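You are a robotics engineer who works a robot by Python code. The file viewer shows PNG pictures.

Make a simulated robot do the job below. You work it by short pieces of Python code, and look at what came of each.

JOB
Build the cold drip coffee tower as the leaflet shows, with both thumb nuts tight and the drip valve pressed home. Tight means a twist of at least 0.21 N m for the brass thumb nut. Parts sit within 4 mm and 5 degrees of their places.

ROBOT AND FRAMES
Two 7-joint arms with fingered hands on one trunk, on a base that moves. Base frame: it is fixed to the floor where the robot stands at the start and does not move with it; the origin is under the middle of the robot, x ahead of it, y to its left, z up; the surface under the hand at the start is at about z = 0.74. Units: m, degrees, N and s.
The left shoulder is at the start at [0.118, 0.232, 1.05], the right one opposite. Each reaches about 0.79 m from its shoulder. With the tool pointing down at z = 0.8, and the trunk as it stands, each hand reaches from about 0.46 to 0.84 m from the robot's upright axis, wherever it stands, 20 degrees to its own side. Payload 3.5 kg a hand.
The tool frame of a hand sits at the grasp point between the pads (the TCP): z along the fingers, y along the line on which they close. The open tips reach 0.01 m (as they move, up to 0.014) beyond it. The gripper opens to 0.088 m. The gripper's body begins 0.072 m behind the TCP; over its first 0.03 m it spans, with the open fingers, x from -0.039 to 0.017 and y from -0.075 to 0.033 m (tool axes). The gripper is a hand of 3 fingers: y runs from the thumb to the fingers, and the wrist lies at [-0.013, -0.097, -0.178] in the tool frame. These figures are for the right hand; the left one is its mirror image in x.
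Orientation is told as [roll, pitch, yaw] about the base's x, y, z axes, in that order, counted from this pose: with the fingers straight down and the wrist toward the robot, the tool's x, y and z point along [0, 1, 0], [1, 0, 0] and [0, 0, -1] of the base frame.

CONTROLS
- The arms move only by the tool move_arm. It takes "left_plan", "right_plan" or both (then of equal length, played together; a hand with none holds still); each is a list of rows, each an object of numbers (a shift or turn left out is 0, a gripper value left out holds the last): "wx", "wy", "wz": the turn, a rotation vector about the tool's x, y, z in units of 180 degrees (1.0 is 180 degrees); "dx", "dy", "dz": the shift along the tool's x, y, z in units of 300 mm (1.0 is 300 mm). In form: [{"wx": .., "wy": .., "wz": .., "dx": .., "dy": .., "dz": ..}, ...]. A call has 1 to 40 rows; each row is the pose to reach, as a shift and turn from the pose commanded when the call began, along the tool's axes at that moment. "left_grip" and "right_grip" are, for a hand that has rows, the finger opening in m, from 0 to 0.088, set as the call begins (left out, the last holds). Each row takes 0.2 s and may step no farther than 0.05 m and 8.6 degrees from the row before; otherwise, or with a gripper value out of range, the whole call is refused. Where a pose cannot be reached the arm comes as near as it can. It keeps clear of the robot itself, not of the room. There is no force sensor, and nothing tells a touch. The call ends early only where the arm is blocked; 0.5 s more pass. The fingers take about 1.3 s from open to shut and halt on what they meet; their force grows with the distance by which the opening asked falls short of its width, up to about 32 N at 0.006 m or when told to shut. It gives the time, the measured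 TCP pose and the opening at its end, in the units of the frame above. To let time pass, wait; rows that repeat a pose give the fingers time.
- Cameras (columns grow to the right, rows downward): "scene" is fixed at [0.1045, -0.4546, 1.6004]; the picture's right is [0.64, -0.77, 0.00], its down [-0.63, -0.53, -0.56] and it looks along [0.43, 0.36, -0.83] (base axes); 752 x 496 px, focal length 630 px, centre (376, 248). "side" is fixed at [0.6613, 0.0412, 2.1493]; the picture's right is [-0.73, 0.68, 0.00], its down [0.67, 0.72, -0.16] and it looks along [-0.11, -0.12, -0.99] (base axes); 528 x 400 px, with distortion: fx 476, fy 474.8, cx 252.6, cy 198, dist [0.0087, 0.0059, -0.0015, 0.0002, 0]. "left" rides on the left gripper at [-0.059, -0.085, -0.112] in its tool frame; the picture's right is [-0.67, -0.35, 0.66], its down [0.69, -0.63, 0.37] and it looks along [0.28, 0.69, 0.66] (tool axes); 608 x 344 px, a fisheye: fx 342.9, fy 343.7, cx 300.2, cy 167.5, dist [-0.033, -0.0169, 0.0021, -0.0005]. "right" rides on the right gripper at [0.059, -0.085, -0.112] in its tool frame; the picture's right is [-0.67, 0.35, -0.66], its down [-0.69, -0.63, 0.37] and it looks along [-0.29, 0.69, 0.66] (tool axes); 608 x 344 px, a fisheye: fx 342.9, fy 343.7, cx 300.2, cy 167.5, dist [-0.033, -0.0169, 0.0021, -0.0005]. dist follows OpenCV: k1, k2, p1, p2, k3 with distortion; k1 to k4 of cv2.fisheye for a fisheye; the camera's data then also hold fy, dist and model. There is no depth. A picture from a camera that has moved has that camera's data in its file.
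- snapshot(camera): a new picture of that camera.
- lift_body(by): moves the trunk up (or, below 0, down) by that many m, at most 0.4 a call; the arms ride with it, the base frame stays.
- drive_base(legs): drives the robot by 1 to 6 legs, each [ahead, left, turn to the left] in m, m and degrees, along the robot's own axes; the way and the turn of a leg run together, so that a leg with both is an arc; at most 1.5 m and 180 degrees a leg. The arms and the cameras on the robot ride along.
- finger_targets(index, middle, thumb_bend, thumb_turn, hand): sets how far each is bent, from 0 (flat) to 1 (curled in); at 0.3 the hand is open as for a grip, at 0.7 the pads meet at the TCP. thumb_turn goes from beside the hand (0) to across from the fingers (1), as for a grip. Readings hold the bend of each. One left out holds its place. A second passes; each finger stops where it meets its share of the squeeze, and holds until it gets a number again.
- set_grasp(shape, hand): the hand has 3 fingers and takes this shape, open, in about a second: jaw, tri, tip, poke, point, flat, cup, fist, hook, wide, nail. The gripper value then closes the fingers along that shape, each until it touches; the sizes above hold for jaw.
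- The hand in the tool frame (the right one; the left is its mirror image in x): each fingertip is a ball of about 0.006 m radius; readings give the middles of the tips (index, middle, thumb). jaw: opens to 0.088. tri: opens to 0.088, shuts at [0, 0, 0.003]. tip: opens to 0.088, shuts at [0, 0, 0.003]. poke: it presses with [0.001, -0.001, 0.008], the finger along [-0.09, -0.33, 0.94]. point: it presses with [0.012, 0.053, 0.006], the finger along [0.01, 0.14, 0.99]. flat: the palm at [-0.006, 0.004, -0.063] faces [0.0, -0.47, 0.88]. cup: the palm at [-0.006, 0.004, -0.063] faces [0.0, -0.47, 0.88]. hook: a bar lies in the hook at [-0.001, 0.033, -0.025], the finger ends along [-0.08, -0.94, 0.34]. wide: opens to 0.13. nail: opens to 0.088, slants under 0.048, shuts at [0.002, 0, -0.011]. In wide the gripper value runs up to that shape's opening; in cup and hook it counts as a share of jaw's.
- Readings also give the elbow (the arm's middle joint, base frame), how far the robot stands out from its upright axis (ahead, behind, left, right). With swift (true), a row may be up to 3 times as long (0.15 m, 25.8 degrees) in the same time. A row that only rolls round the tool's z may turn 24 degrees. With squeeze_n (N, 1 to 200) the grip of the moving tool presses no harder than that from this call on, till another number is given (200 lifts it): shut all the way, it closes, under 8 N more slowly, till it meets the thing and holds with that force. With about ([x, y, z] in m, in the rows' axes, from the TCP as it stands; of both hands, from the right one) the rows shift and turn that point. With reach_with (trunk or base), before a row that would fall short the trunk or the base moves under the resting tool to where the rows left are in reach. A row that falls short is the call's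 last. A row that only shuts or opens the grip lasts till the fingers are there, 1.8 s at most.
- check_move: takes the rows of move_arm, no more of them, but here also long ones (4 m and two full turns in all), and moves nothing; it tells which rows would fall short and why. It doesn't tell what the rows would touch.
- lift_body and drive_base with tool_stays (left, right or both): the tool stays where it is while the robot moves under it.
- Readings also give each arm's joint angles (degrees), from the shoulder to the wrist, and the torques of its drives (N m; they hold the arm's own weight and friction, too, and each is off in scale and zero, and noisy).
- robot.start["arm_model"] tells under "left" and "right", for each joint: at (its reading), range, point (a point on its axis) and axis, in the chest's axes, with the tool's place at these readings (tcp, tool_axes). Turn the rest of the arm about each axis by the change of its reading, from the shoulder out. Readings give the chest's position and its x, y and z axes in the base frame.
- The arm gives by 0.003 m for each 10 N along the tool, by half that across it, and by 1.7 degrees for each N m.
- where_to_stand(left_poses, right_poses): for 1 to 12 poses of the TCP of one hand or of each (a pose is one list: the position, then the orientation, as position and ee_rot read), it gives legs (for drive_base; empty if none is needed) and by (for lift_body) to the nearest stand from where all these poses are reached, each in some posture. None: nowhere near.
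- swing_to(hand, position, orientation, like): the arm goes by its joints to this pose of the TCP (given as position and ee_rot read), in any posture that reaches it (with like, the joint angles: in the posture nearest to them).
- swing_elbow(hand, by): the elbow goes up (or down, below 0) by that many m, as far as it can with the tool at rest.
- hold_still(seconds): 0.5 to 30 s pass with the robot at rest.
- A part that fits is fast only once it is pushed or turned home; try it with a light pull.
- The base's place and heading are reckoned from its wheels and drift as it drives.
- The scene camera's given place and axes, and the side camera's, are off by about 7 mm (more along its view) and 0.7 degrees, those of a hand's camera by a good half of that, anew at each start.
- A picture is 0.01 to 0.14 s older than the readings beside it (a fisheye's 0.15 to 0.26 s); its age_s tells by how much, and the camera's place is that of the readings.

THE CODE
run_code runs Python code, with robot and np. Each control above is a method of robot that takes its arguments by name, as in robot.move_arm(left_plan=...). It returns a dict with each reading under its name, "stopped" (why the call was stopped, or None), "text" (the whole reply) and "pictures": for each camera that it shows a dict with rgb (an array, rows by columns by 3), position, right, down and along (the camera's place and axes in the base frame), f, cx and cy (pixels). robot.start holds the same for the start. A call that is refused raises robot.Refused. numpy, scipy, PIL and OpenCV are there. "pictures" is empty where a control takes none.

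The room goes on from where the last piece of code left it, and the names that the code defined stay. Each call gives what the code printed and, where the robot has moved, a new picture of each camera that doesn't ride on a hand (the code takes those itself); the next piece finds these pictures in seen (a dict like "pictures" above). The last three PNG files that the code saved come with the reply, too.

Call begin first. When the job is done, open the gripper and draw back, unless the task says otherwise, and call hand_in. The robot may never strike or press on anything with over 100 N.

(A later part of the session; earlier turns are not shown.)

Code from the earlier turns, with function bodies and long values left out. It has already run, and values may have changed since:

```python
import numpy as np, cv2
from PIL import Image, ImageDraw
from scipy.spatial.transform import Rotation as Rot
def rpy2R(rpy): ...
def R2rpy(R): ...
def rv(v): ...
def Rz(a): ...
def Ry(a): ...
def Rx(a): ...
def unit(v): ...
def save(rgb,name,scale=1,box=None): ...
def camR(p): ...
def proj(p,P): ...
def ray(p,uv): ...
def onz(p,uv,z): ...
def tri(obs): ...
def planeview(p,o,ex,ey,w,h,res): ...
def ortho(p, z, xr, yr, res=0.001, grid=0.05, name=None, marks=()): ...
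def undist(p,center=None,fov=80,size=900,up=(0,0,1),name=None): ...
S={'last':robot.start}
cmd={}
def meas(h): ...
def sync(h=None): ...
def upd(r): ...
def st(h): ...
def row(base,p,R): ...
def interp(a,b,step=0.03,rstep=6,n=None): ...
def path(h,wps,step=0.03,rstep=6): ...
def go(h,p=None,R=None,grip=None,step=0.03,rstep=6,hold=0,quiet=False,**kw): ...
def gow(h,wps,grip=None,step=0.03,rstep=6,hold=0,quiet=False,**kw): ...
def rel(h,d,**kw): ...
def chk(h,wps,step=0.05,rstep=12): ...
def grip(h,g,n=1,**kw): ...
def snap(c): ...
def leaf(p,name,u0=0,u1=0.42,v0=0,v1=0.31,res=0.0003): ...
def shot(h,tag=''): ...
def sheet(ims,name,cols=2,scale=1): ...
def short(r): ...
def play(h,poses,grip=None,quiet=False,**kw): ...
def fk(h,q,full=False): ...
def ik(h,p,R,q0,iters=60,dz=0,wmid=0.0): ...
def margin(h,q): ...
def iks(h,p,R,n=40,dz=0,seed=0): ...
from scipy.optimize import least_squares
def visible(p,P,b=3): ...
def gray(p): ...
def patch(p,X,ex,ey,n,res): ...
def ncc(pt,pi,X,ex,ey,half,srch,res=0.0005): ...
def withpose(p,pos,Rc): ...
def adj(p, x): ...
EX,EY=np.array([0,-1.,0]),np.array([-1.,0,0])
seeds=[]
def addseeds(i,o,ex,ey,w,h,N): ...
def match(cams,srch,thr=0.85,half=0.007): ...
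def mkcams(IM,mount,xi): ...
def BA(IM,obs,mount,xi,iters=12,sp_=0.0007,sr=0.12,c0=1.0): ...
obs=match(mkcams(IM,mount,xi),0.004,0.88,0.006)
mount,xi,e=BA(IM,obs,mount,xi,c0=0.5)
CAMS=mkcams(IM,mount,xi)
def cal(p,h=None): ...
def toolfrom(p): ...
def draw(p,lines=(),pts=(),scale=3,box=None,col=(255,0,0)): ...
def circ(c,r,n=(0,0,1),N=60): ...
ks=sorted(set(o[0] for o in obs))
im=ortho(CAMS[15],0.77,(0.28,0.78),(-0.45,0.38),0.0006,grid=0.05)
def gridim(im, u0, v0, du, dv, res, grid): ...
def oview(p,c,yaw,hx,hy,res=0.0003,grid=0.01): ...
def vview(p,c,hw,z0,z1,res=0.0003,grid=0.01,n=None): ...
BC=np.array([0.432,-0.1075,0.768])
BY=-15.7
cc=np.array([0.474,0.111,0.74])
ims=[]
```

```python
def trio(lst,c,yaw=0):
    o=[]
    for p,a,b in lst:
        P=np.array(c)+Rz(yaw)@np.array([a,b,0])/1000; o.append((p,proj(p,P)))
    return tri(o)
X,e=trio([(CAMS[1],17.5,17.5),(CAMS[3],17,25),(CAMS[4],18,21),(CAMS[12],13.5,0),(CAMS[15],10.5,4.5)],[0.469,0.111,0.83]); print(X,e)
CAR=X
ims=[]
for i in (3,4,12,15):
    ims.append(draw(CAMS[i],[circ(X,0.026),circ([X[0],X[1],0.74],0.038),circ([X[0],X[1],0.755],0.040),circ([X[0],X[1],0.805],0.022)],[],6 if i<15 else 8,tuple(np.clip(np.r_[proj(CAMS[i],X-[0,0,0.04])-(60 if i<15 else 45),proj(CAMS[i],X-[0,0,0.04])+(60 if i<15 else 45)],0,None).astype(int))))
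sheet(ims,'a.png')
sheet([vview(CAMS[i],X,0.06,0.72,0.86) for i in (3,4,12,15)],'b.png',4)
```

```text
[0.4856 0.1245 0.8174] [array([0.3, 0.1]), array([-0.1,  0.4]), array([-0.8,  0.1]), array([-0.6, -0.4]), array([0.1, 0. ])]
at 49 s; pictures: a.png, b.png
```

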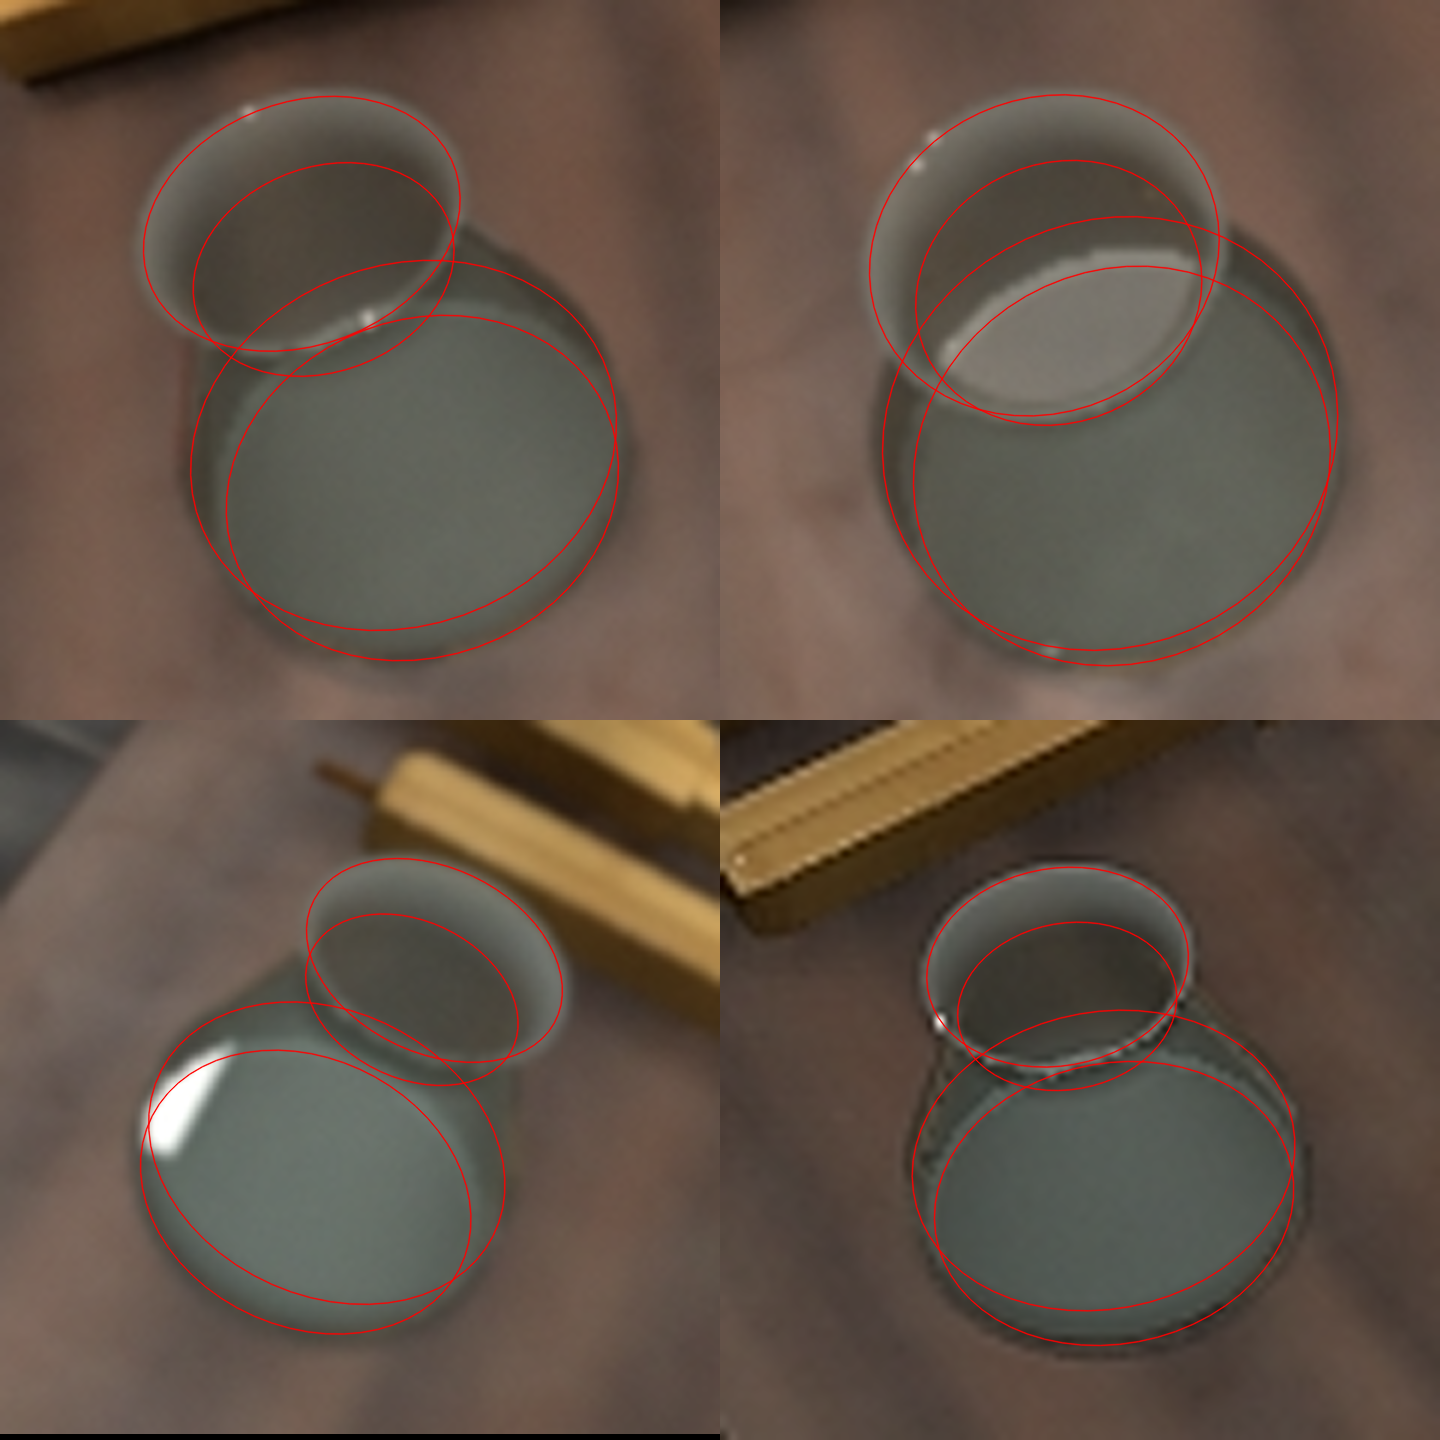

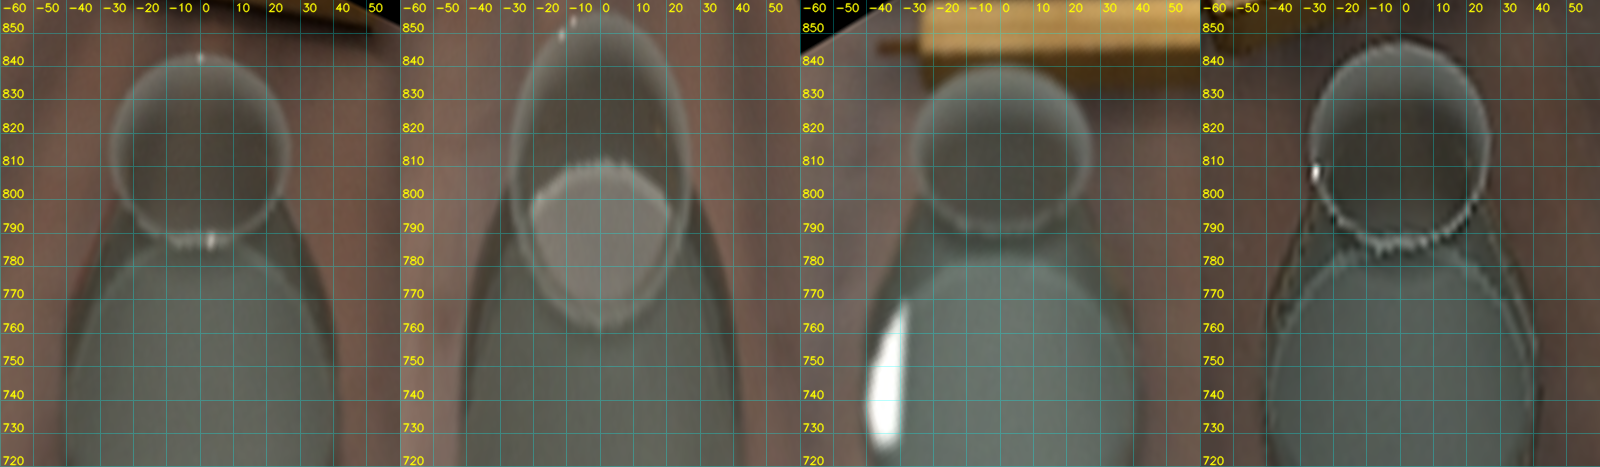

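```python
def qnow(h): return np.array(S['last'][h+'_joint angles'])
def simswing(h,q1,n=10):
    q0=qnow(h)
    for t in np.linspace(0,1,n+1):
        p,R,pts,_=fk(h,q0+(np.array(q1)-q0)*t,True); print('   ',p.round(3),R2rpy(R).round(0),'elbow',pts[3].round(2),'wrist',pts[5].round(2))
q1,e=ik('right',[0.45,-0.38,1.03],rpy2R([0,-10,20]),[50,70,5,111,122,-101,57]); print(q1,e); simswing('right',q1)
for yaw in (-20,-45,-70,-100):
    q,e=ik('left',[0.4856,0.1245,0.808],rpy2R([0,0,yaw]),qnow('left')); q2,e2=ik('left',[0.432,-0.1075,0.836],rpy2R([0,0,yaw]),q)
    print(yaw,q.round(),round(e,4),q2.round(),round(e2,4))
```

```text
[  24.1939   76.9776   39.21    119.5736  125.0951 -110.6412   47.904 ] 2.1851288151614806e-06
    [ 0.497 -0.358  1.003] [-0.  5. 10.] elbow [ 0.16 -0.51  1.14] wrist [ 0.42 -0.38  1.19]
    [ 0.486 -0.376  1.017] [-1.  3.  9.] elbow [ 0.15 -0.52  1.14] wrist [ 0.4 -0.4  1.2]
    [ 0.474 -0.391  1.027] [-2.  2.  8.] elbow [ 0.13 -0.52  1.13] wrist [ 0.38 -0.41  1.21]
    [ 0.464 -0.403  1.033] [-2.  0.  8.] elbow [ 0.12 -0.53  1.11] wrist [ 0.37 -0.42  1.21]
    [ 0.455 -0.411  1.037] [-2. -1.  8.] elbow [ 0.11 -0.53  1.09] wrist [ 0.36 -0.43  1.21]
    [ 0.448 -0.416  1.037] [-1. -3.  8.] elbow [ 0.11 -0.54  1.08] wrist [ 0.35 -0.44  1.21]
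    [ 0.444 -0.417  1.036] [-1. -4.  9.] elbow [ 0.11 -0.54  1.05] wrist [ 0.34 -0.44  1.21]
    [ 0.442 -0.413  1.034] [-0. -5. 11.] elbow [ 0.12 -0.54  1.03] wrist [ 0.33 -0.45  1.2 ]
    [ 0.443 -0.406  1.031] [ 0. -7. 14.] elbow [ 0.13 -0.54  1.01] wrist [ 0.33 -0.45  1.2 ]
    [ 0.445 -0.395  1.03 ] [ 0. -8. 16.] elbow [ 0.15 -0.54  0.99] wrist [ 0.33 -0.44  1.19]
    [ 0.45 -0.38  1.03] [ -0. -10.  20.] elbow [ 0.17 -0.53  0.98] wrist [ 0.34 -0.44  1.19]
-20 [  56.   52.  -38.  130.   75. -106.   85.] 0.0002 [  82.   14.  -59.  112.   81. -132.  122.] 0.0
-45 [ 48.  47. -25. 125.  85. -99.  46.] 0.0 [  75.   16.  -51.  113.   75. -114.   82.] 0.0
-70 [  48.   42.  -19.  116.  103. -104.   17.] 0.0 [  71.   16.  -44.  109.   83. -105.   47.] 0.0
-100 [  54.   39.  -20.  104.  124. -118.   -6.] 0.0 [  71.   12.  -38.   98.  102. -108.   13.] 0.0
at 49 s; pictures: none, as the robot has not moved
```

```python
lib5=r'''
def swing(h,p,R,like):
    r=upd(robot.swing_to(hand=h,position=[float(x) for x in p],orientation=[float(x) for x in R2rpy(R)],like=[float(x) for x in like])); cmd[h]=(np.array(p,float),R)
    if r.get('stopped') or short(r): print(r['text']); sync(h)
    st(h); return r
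def loc(p,use=None,verbose=True):
    c=cal(p); gray(c); x=np.zeros(6)
    for srch in (0.005,0.003):
        q=adj(c,x); Ps=[];U=[]
        for k in GOOD:
            s=seeds[k]; X,ex,ey=s['X'],s['ex'],s['ey']
            if use is not None and not use(X): continue
            cs=X+0.008*np.array([ex+ey,ex-ey,-ex+ey,-ex-ey])
            if not visible(q,cs).all(): continue
            dv=q['position']-X
            if p.get('hand') and np.linalg.norm(dv)**2/abs(dv@np.cross(ey,ex))>0.9: continue
            Y,v,rat=ncc(s.get('cam') or CAMS[s['ref']],q,X,ex,ey,0.006,srch)
            if Y is not None and v>0.88 and rat>0.1: Ps.append(X); U.append(proj(q,Y))
        if len(Ps)<4: 
            if verbose: print('loc: only',len(Ps))
            return c
        Ps=np.array(Ps);U=np.array(U); sig=np.r_[[np.radians(0.12)]*3,[0.0007]*3] if p.get('hand') else np.r_[[0.001]*3,[0.001]*3]
        x=least_squares(lambda x:np.r_[(proj(adj(c,x),Ps)-U).ravel()/0.4,x/sig],x,loss='cauchy',f_scale=1.5,x_scale=sig).x
    q=adj(c,x); e=np.linalg.norm(proj(q,Ps)-U,axis=1)
    if verbose: print('loc n',len(Ps),'inl',(e<1).sum(),'med',np.median(e).round(2),'corr',np.degrees(x[:3]).round(2),(x[3:]*1000).round(1))
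    return q
def tool(q):
    # tool pose from a calibrated camera
    m=mount[q['hand']]; Rc=Rot.from_rotvec(m[:3]).as_matrix()@camR(q); pos=q['position']-Rc.T@m[3:]
    return toolfrom(withpose(q,pos,Rc))
def look(h,verbose=True):
    q=loc(shot(h),verbose=verbose); p,R=tool(q); q['P'],q['R']=p,R
    if verbose: print(h,'true',p,R2rpy(R).round(2),'true-cmd',((p-cmd[h][0])*1000).round(1),np.degrees(Rot.from_matrix(R@cmd[h][1].T).as_rotvec()).round(2),'read-true',((q['tp']-p)*1000).round(1))
    return q
def corr(h,q,p,R=None,**kw):
    # move so that the tool, seen at q, comes to p,R
    Rn=cmd[h][1] if R is None else R@q['R'].T@cmd[h][1]
    return go(h,cmd[h][0]+np.array(p)-q['P'],Rn,**kw)
def crop(p,X,half,scale,lines=(),pts=()):
    u=proj(p,np.array(X)); H,W=p['rgb'].shape[:2]
    x0=int(np.clip(u[0]-half,0,max(0,W-2*half))); y0=int(np.clip(u[1]-half,0,max(0,H-2*half)))
    return draw(p,lines,pts,scale,(x0,y0,min(W,x0+2*half),min(H,y0+2*half)))
def png(im,name='a.png'): Image.fromarray(im).save(name)
def scene(): return cal(snap('scene'),'scene')
'''
open('lib5.py','w').write(lib5); exec(lib5)
cnt=np.bincount([o[0] for o,ee in zip(obs,np.linalg.norm([proj(CAMS[o[1]],seeds[o[0]]['X'])-o[2] for o in obs],axis=1)) if ee<0.6],minlength=len(seeds))
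GOOD=[k for k in range(len(seeds)) if cnt[k]>=3]; print(len(GOOD))
swing('right',[0.45,-0.38,1.03],rpy2R([0,-10,20]),q1)
Rc_=rpy2R([0,0,-60])
go('left',[CAR[0],CAR[1],0.87],Rc_)
q=look('left')
png(draw(q,[circ(CAR,0.027),circ([CAR[0],CAR[1],0.745],0.041)],scale=2))
```

```text
209
right t 51.3 pos [ 0.448  -0.3795  1.0311] rpy [-0.2, -9.9, 19.7] gap 0.0874 err mm [-2.   0.5  1.1] deg [-0.2  0.  -0.3]
   q [11.0, 83.7, 45.0, 120.1, 123.5, -97.7, 42.3] tq [4.27, 8.97, 4.7, 0.33, 0.01, 0.2, 0.05] bend [0.3, 0.3, 0.3, 0.97] elbow [0.1292, -0.5404, 1.0088]
left t 53.0 pos [0.4859 0.126  0.8699] rpy [0.0, -0.2, -59.8] gap 0.0876 err mm [ 0.3  1.5 -0.1] deg [-0.2 -0.1  0.2]
   q [55.2, 48.7, -18.4, 122.4, 105.6, -106.1, 36.3] tq [12.78, 4.38, 2.73, 0.25, -0.23, 0.6, -0.03] bend [0.3, 0.3, 0.3, 0.97] elbow [0.311, 0.4168, 0.8946]
loc n 38 inl 34 med 0.32 corr [ 0.06  0.01 -0.04] [ 0.3 -1.1 -0.6]
left true [0.4854 0.1256 0.8698] [  0.06  -0.16 -59.71] true-cmd [-0.2  1.1 -0.2] [-0.11 -0.13  0.29] read-true [0.3 0.1 0.2]
at 53 s; pictures: scene, side, a.png
```

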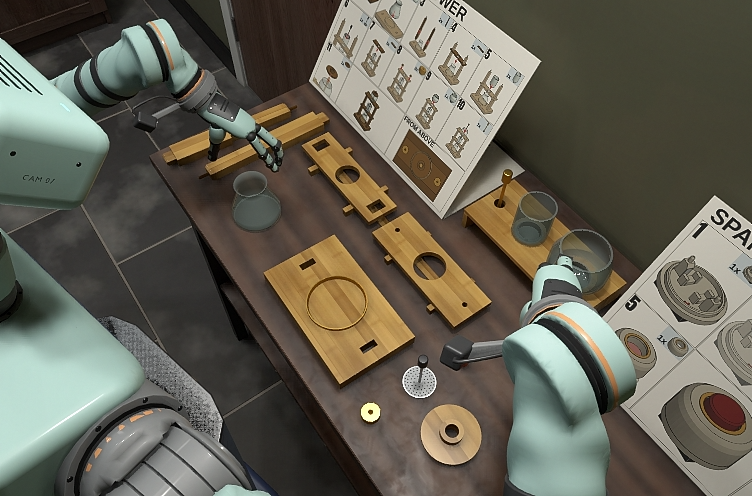

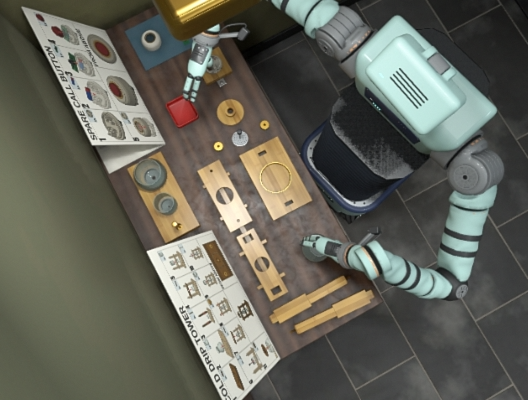

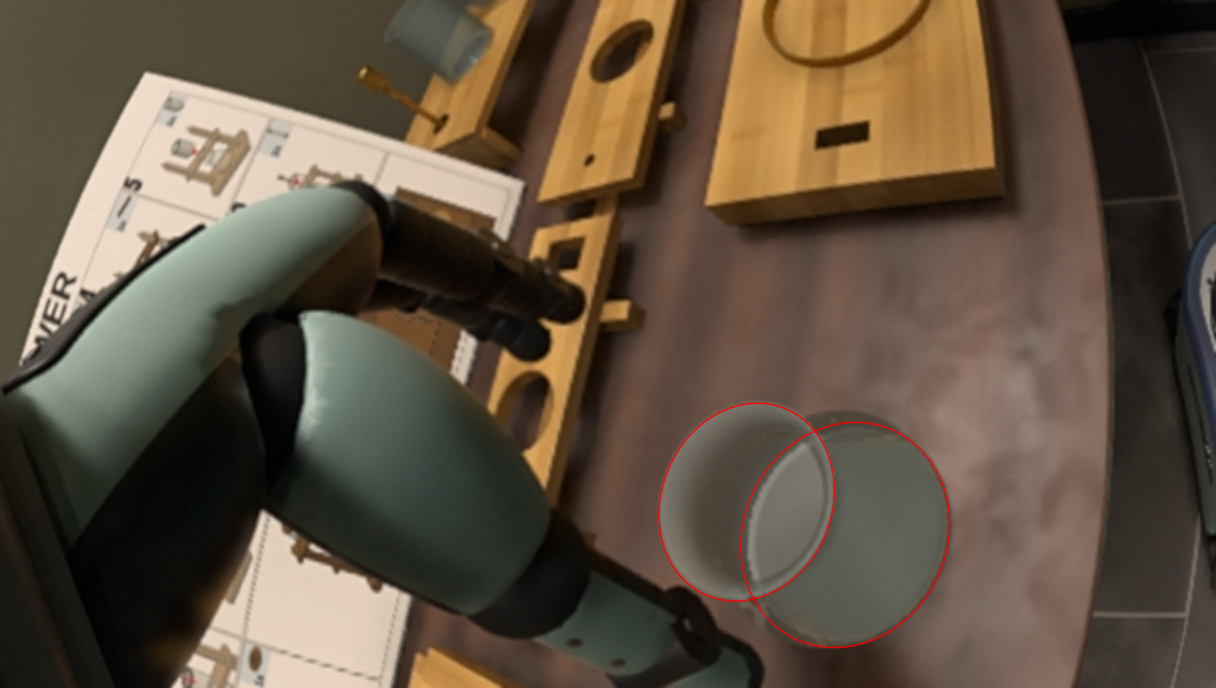

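```python
tgt=np.array([CAR[0],CAR[1],0.810])-Rc_[:,0]*0.001
corr('left',q,tgt,Rc_,grip=0.075,step=0.015)
q=look('left')
r=grip('left',0.0,squeeze_n=12); print(r['left_fingertips'])
q=look('left'); sc=scene()
png(draw(q,[circ(CAR,0.027),circ([CAR[0],CAR[1],0.745],0.041)],scale=2))
png(crop(sc,CAR,70,6,[circ(CAR,0.027)]),'b.png')
```

```text
left t 54.8 pos [0.4848 0.1243 0.8125] rpy [0.1, -0.1, -60.2] gap 0.0737 err mm [-0.2  1.4  2.3] deg [-0.1 -0.3  0.1]
   q [47.3, 44.5, -19.6, 121.4, 96.2, -101.6, 28.4] tq [11.77, 3.88, 3.22, 1.03, 0.03, 0.51, 0.06] bend [0.36, 0.36, 0.37, 0.98] elbow [0.2842, 0.4114, 0.8558]
loc n 38 inl 36 med 0.32 corr [ 0.   -0.01 -0.02] [ 0.9 -0.1 -0.4]
left true [0.4849 0.1238 0.8126] [  0.09  -0.09 -60.17] true-cmd [-0.1  1.   2.5] [-0.14 -0.26  0.11] read-true [-0.2  0.6 -0. ]
left t 57.2 pos [0.4848 0.1245 0.8122] rpy [0.1, -0.1, -60.2] gap 0.0435 err mm [-0.2  1.6  2. ] deg [-0.1 -0.3  0.1]
   q [47.2, 44.5, -19.6, 121.4, 96.2, -101.6, 28.4] tq [12.12, 3.6, 3.36, 1.43, -0.07, 0.63, 0.02] bend [0.5, 0.51, 0.5, 1.0] elbow [0.2842, 0.4114, 0.8558]
[[-0.0058, 0.0276, 0.0033], [0.0099, 0.0274, 0.003], [-0.0002, -0.0288, 0.0034]]
loc n 39 inl 35 med 0.32 corr [ 0.   -0.01 -0.02] [ 0.9  0.  -0.3]
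left true [0.4849 0.1239 0.8123] [  0.09  -0.09 -60.17] true-cmd [-0.1  1.   2.1] [-0.14 -0.26  0.12] read-true [-0.1  0.5 -0.1]
at 58 s; pictures: scene, side, a.png, b.png
```

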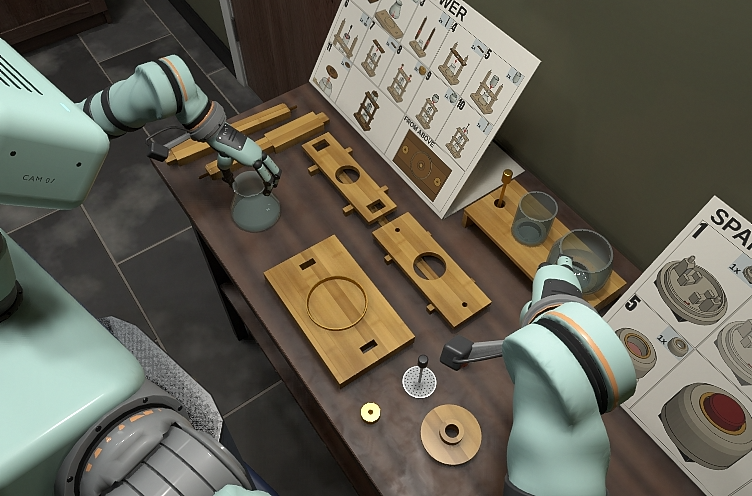

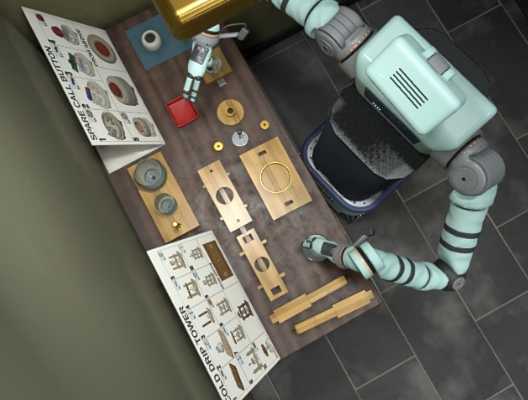

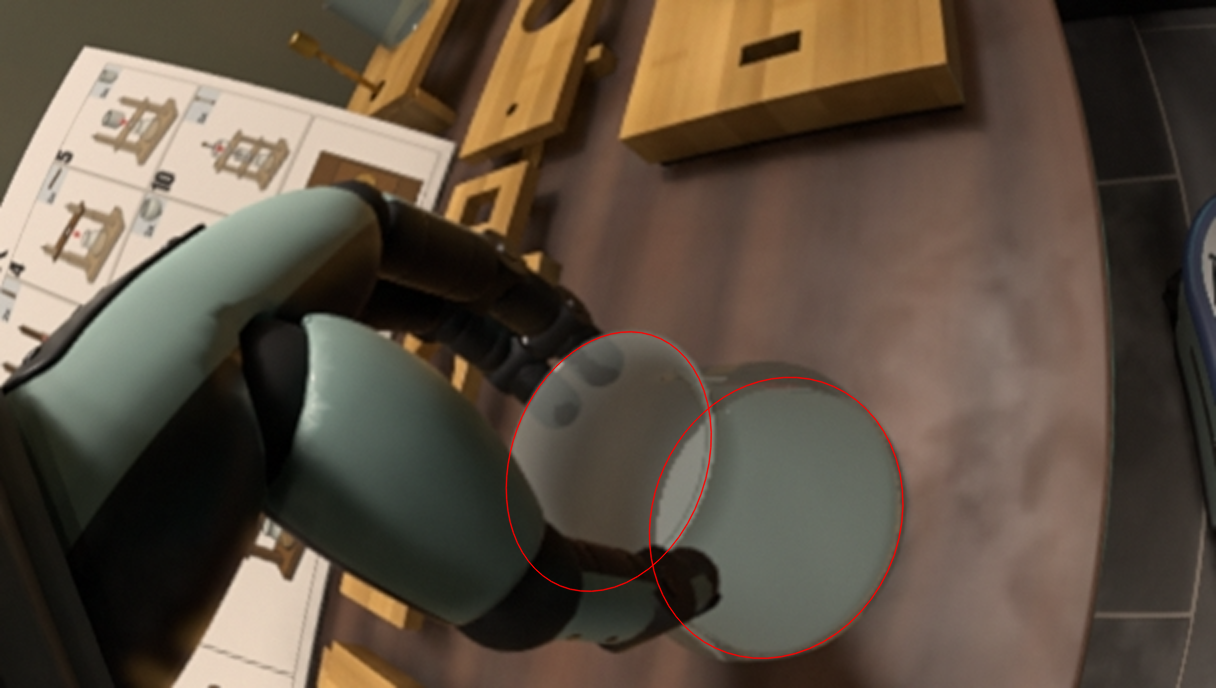

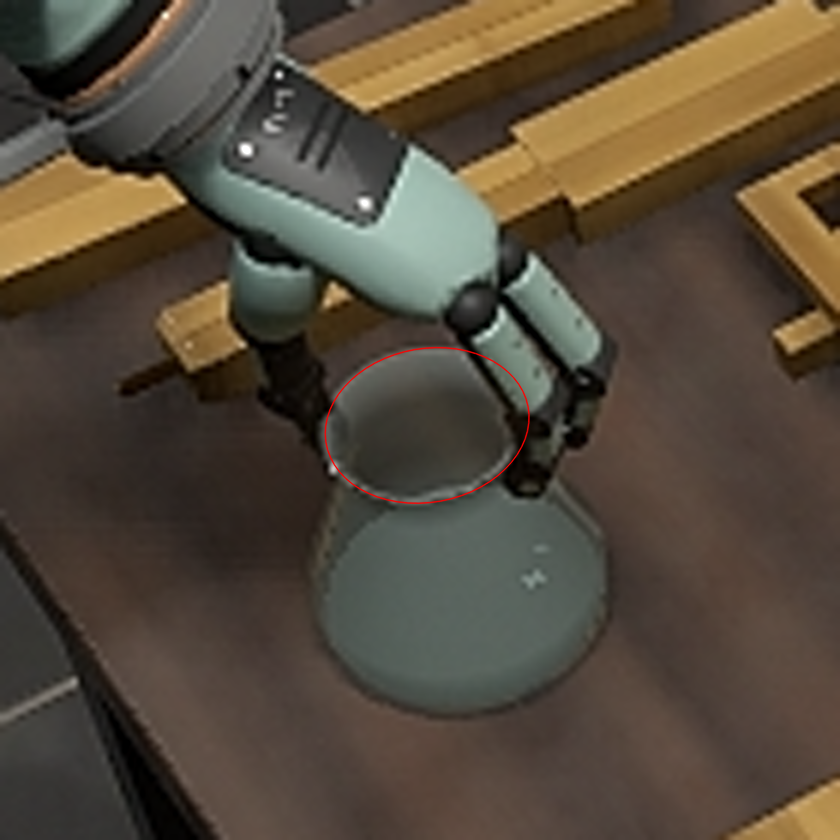

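```python
BC=np.array([0.4322,-0.1081,0.768]); BY=-15.5; BX=Rz(BY)[:,0]; BYv=Rz(BY)[:,1]; UP=np.array([0,0,1.])
off=q['R'].T@(CAR-q['P']); axs=q['R'].T@UP
rel('left',[0,0,0.06],step=0.012)
q=look('left')
def carlines(q):
    c=q['P']+q['R']@off; n=q['R']@axs
    return [circ(c,0.027,n),circ(c-n*0.0724,0.041,n)]
im1=draw(q,carlines(q),scale=2)
go('left',np.array([BC[0],BC[1],0.8174+0.0283+0.02])-Rc_@off,step=0.02)
q=look('left'); sc=scene()
sheet([im1,draw(q,carlines(q)+[circ(BC,0.0425)],scale=2)],'a.png',1)
png(crop(sc,BC+[0,0,0.04],70,6,carlines(q)),'b.png')
```

```text
left t 59.1 pos [0.485  0.1249 0.8723] rpy [0.1, -0.1, -60.2] gap 0.0428 err mm [0.  2.  2.1] deg [-0.1 -0.3  0.1]
   q [56.0, 49.7, -19.1, 122.6, 106.2, -105.1, 36.1] tq [12.04, 4.59, 3.8, -0.44, -0.04, 0.65, 0.01] bend [0.51, 0.52, 0.51, 1.0] elbow [0.3116, 0.4209, 0.8992]
loc n 38 inl 34 med 0.37 corr [-0.02  0.05 -0.04] [ 0.4 -0.4 -0. ]
left true [0.4845 0.1257 0.8722] [  0.01  -0.04 -60.23] true-cmd [-0.5  2.9  2. ] [-0.14 -0.16  0.06] read-true [ 0.4 -0.6 -0.2]
left t 62.5 pos [ 0.4297 -0.1075  0.8592] rpy [0.2, 0.0, -60.2] gap 0.0428 err mm [-1.8  1.2 -1.4] deg [-0.  -0.3  0.1]
   q [76.3, 18.2, -46.6, 113.6, 83.6, -109.0, 64.7] tq [14.36, 0.94, 3.73, 1.24, -0.53, 0.49, -0.11] bend [0.51, 0.52, 0.51, 1.0] elbow [0.3851, 0.2338, 0.9012]
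loc n 22 inl 16 med 0.57 corr [-0.07  0.18 -0.06] [-0.3 -0.2 -0.4]
left true [ 0.4293 -0.1068  0.8602] [  0.05   0.02 -60.25] true-cmd [-2.2  1.9 -0.4] [-0.07 -0.17  0.04] read-true [ 0.4 -0.6 -1. ]
at 63 s; pictures: scene, side, a.png, b.png
```

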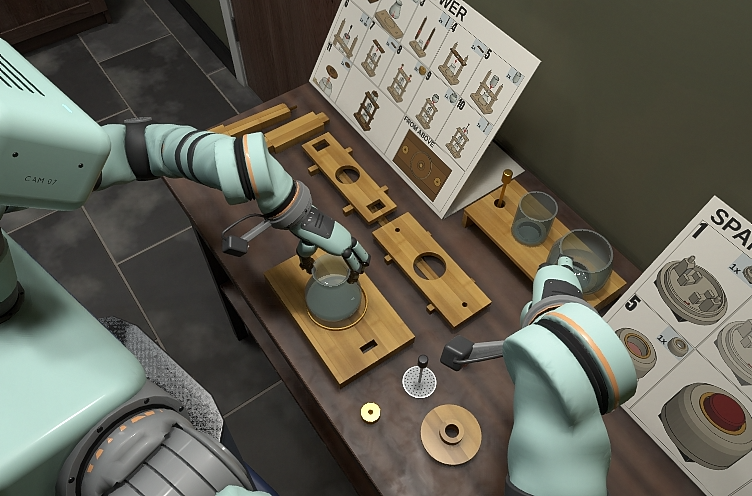

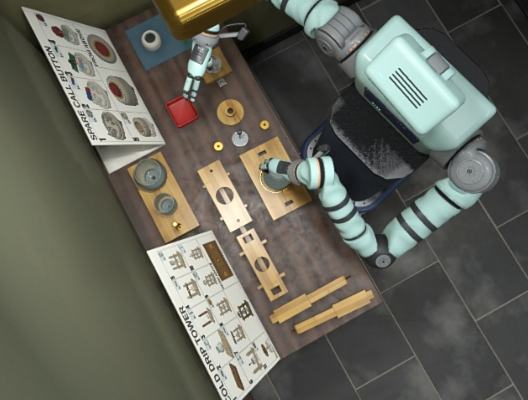

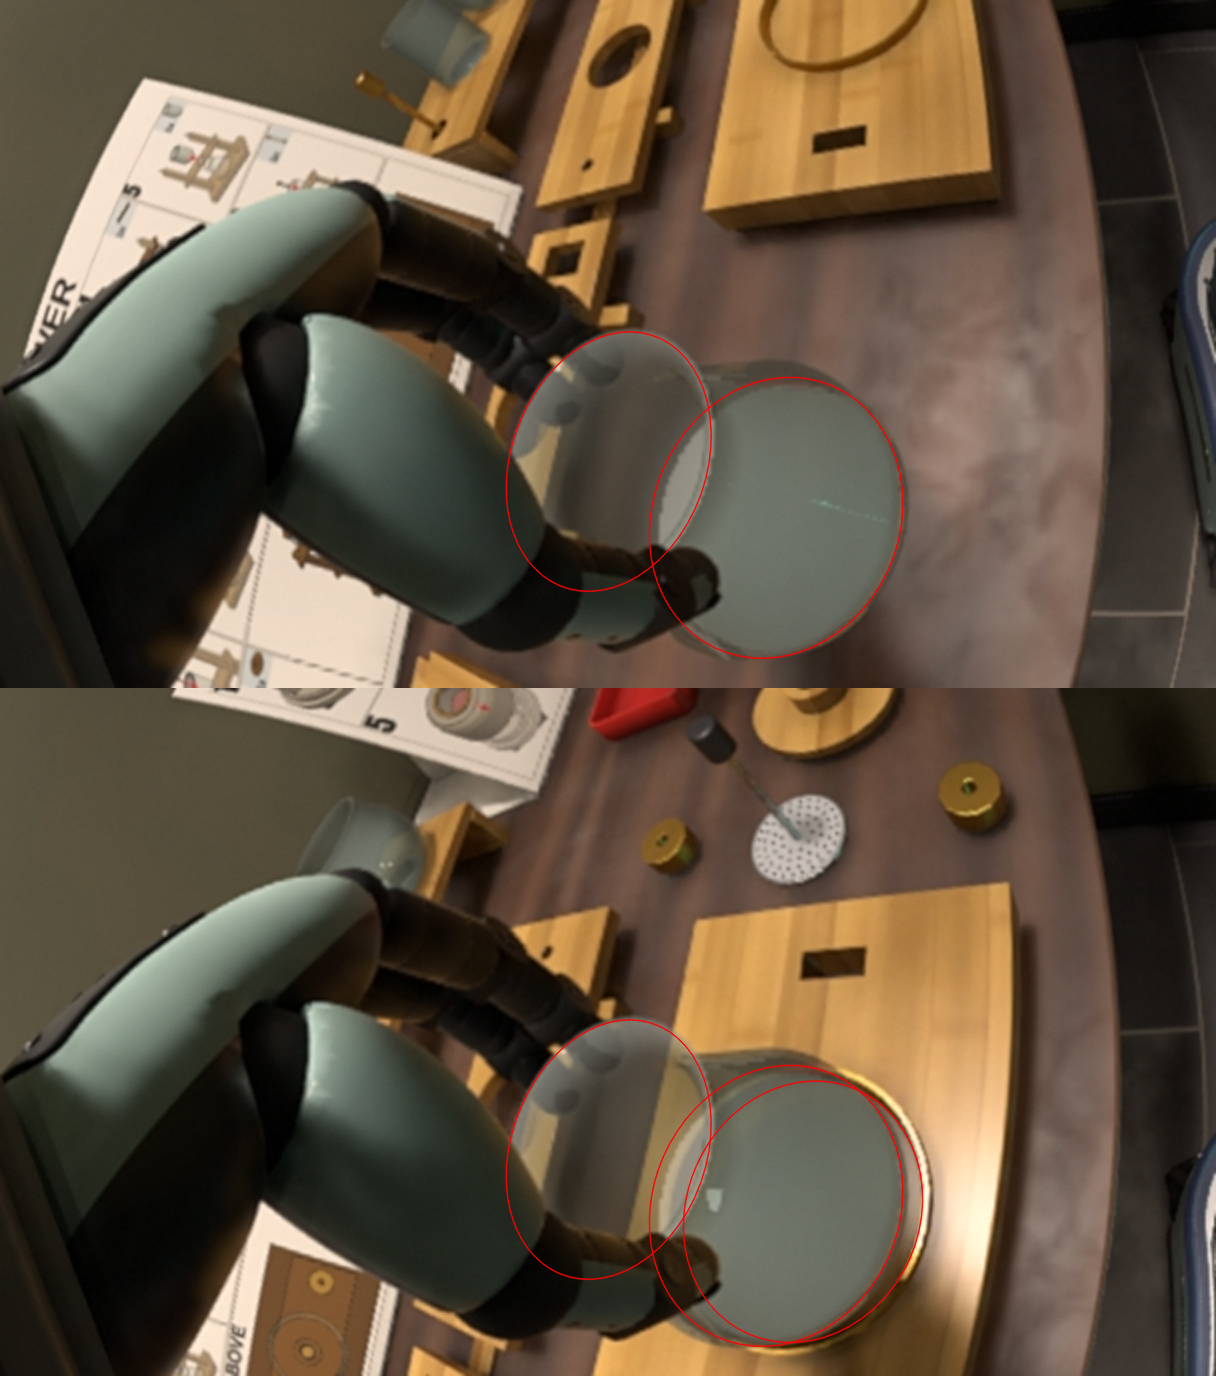

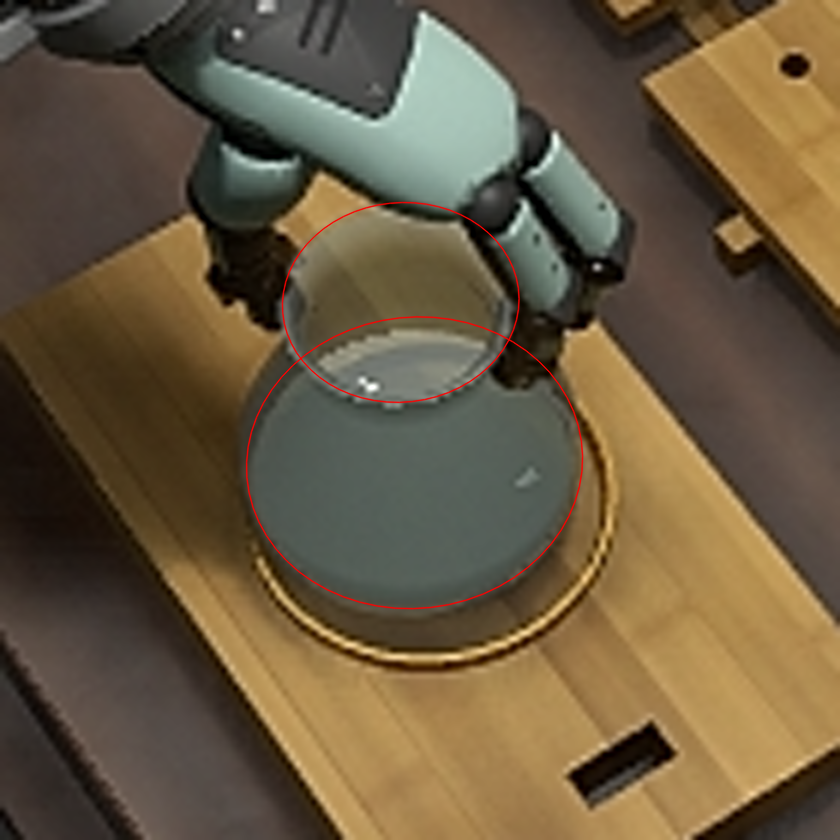

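```python
T0=np.array([BC[0],BC[1],0.8174+0.0283])-Rc_@off
for dz in (0.009,0.006):
    corr('left',q,T0+[0,0,dz],Rc_,step=0.005,quiet=True); q=look('left'); print('err',((q['P']-T0)*1000).round(1))
corr('left',q,T0+[0,0,0.002],Rc_,step=0.002,quiet=True); q=look('left'); print('err',((q['P']-T0)*1000).round(1)); st('left')
corr('left',q,T0+[0,0,-0.001],Rc_,step=0.002,quiet=True); q=look('left'); print('err',((q['P']-T0)*1000).round(1)); st('left')
sc=scene()
png(draw(q,carlines(q)+[circ(BC,0.0425)],scale=2))
png(crop(sc,BC+[0,0,0.04],70,6),'b.png')
```

```text
loc n 22 inl 15 med 0.65 corr [-0.1   0.54  0.09] [-1.1 -0.5  0.8]
left true [ 0.4342 -0.1096  0.8505] [ -0.17   0.41 -60.44] true-cmd [0.5 1.  0.5] [ 0.21  0.18 -0.4 ] read-true [-0.8  0.4 -0.2]
err [ 2.7 -0.9  9.9]
loc n 23 inl 15 med 0.86 corr [-0.13  0.33  0.05] [-1.3  0.1 -0.5]
left true [ 0.4308 -0.1086  0.8468] [ -0.07  -0.06 -59.82] true-cmd [-0.2  1.1  0.7] [ 0.12  0.21 -0.22] read-true [ 0.5  0.4 -0.8]
err [-0.7  0.1  6.2]
loc n 23 inl 15 med 0.64 corr [-0.02  0.52  0.  ] [-0.5 -0.5 -0.6]
left true [ 0.4327 -0.1085  0.8435] [ -0.17   0.04 -59.84] true-cmd [1.  1.4 1.7] [ 0.07  0.38 -0.06] read-true [-1.1 -0.1 -1.1]
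err [1.2 0.2 2.9]
left t 66.9 pos [ 0.4316 -0.1086  0.8424] rpy [0.0, -0.5, -59.7] gap 0.0428 err mm [-0.1  1.2  0.5] deg [-0.3 -0.   0.1]
   q [73.3, 17.3, -46.9, 113.1, 79.7, -107.6, 62.5] tq [15.2, 0.51, 3.43, 1.47, -0.36, 0.46, 0.05] bend [0.51, 0.51, 0.51, 1.0] elbow [0.3777, 0.2374, 0.886]
loc n 20 inl 14 med 0.65 corr [-0.02  0.12  0.01] [-0.3 -1.2 -1.1]
left true [ 0.4302 -0.1081  0.84  ] [  0.04  -0.35 -59.7 ] true-cmd [-0.2  2.   2.1] [-0.22  0.17  0.24] read-true [-0.5 -0.5 -1.2]
err [-1.3  0.6 -0.5]
left t 68.3 pos [ 0.4297 -0.1086  0.8388] rpy [0.1, -0.5, -59.7] gap 0.0426 err mm [-0.8  1.5  0.9] deg [-0.3  0.   0.2]
   q [72.8, 17.3, -47.2, 113.4, 79.1, -107.4, 62.5] tq [14.12, 0.44, 3.17, 0.99, -0.1, 0.21, 0.0] bend [0.5, 0.51, 0.51, 1.0] elbow [0.3762, 0.2363, 0.8803]
at 68 s; pictures: scene, side, a.png, b.png
```

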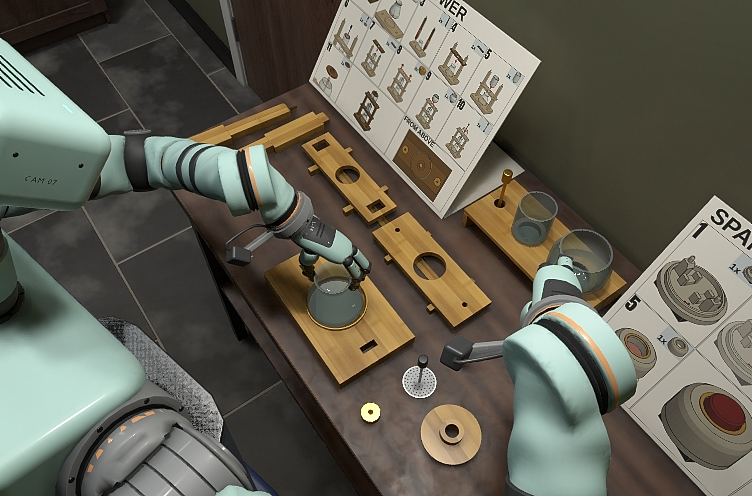

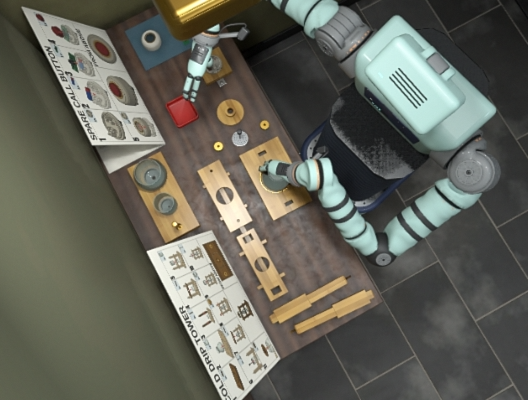

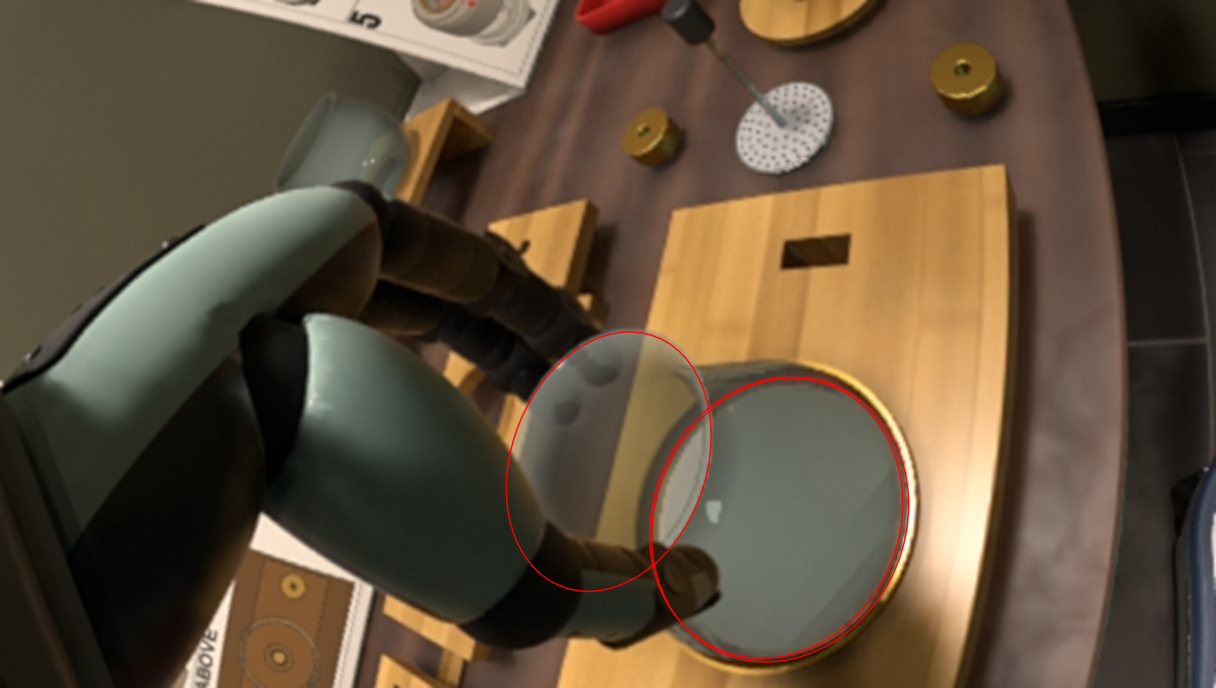

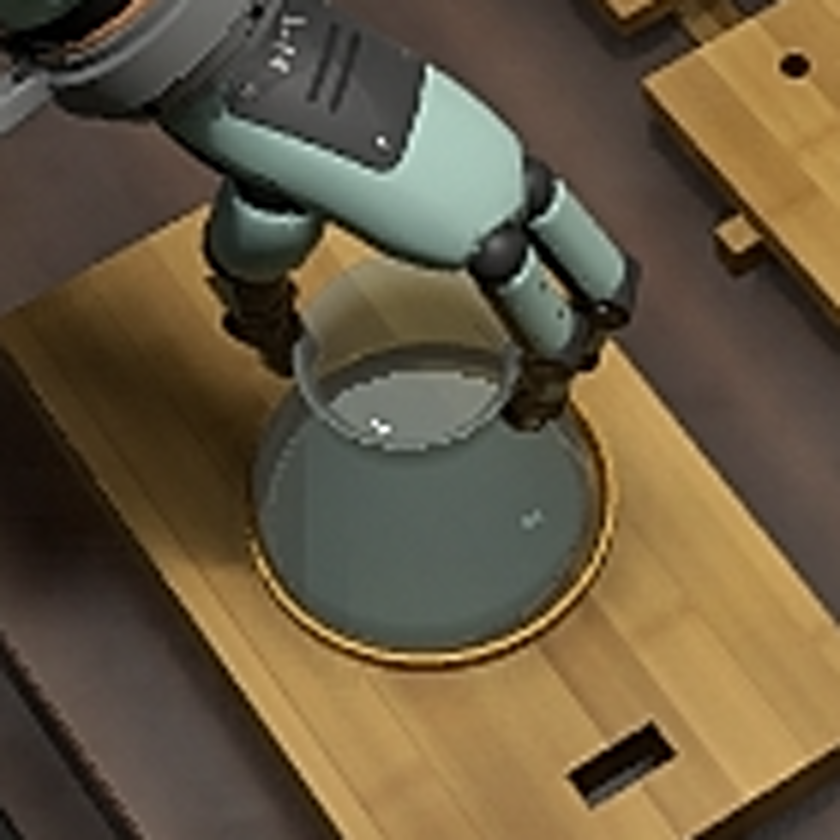

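```python
grip('left',0.075,quiet=True)
rel('left',[0,0,0.07],step=0.02)
q=look('left'); sc=scene()
L=[circ([BC[0],BC[1],0.8457],0.027),circ([BC[0],BC[1],0.7733],0.041)]
sheet([crop(q,BC+[0,0,0.04],100,3.5,L),crop(sc,BC+[0,0,0.04],70,5,L)],'a.png')
```

```text
left t 70.8 pos [ 0.4294 -0.1093  0.9102] rpy [0.1, -0.5, -59.7] gap 0.0757 err mm [-1.1  0.8  2.3] deg [-0.3  0.   0.2]
   q [83.3, 18.6, -43.4, 113.1, 91.5, -113.4, 69.9] tq [14.73, 1.55, 3.57, 0.33, -0.36, 0.37, -0.03] bend [0.36, 0.36, 0.35, 0.98] elbow [0.4039, 0.2275, 0.9382]
loc n 35 inl 31 med 0.32 corr [ 0.14  0.13 -0.11] [-0.5 -0.4 -0.8]
left true [ 0.43   -0.1086  0.9097] [  0.01  -0.4  -59.72] true-cmd [-0.5  1.5  1.8] [-0.27  0.16  0.22] read-true [-0.2 -0.7  0.2]
at 71 s; pictures: scene, side, a.png
```

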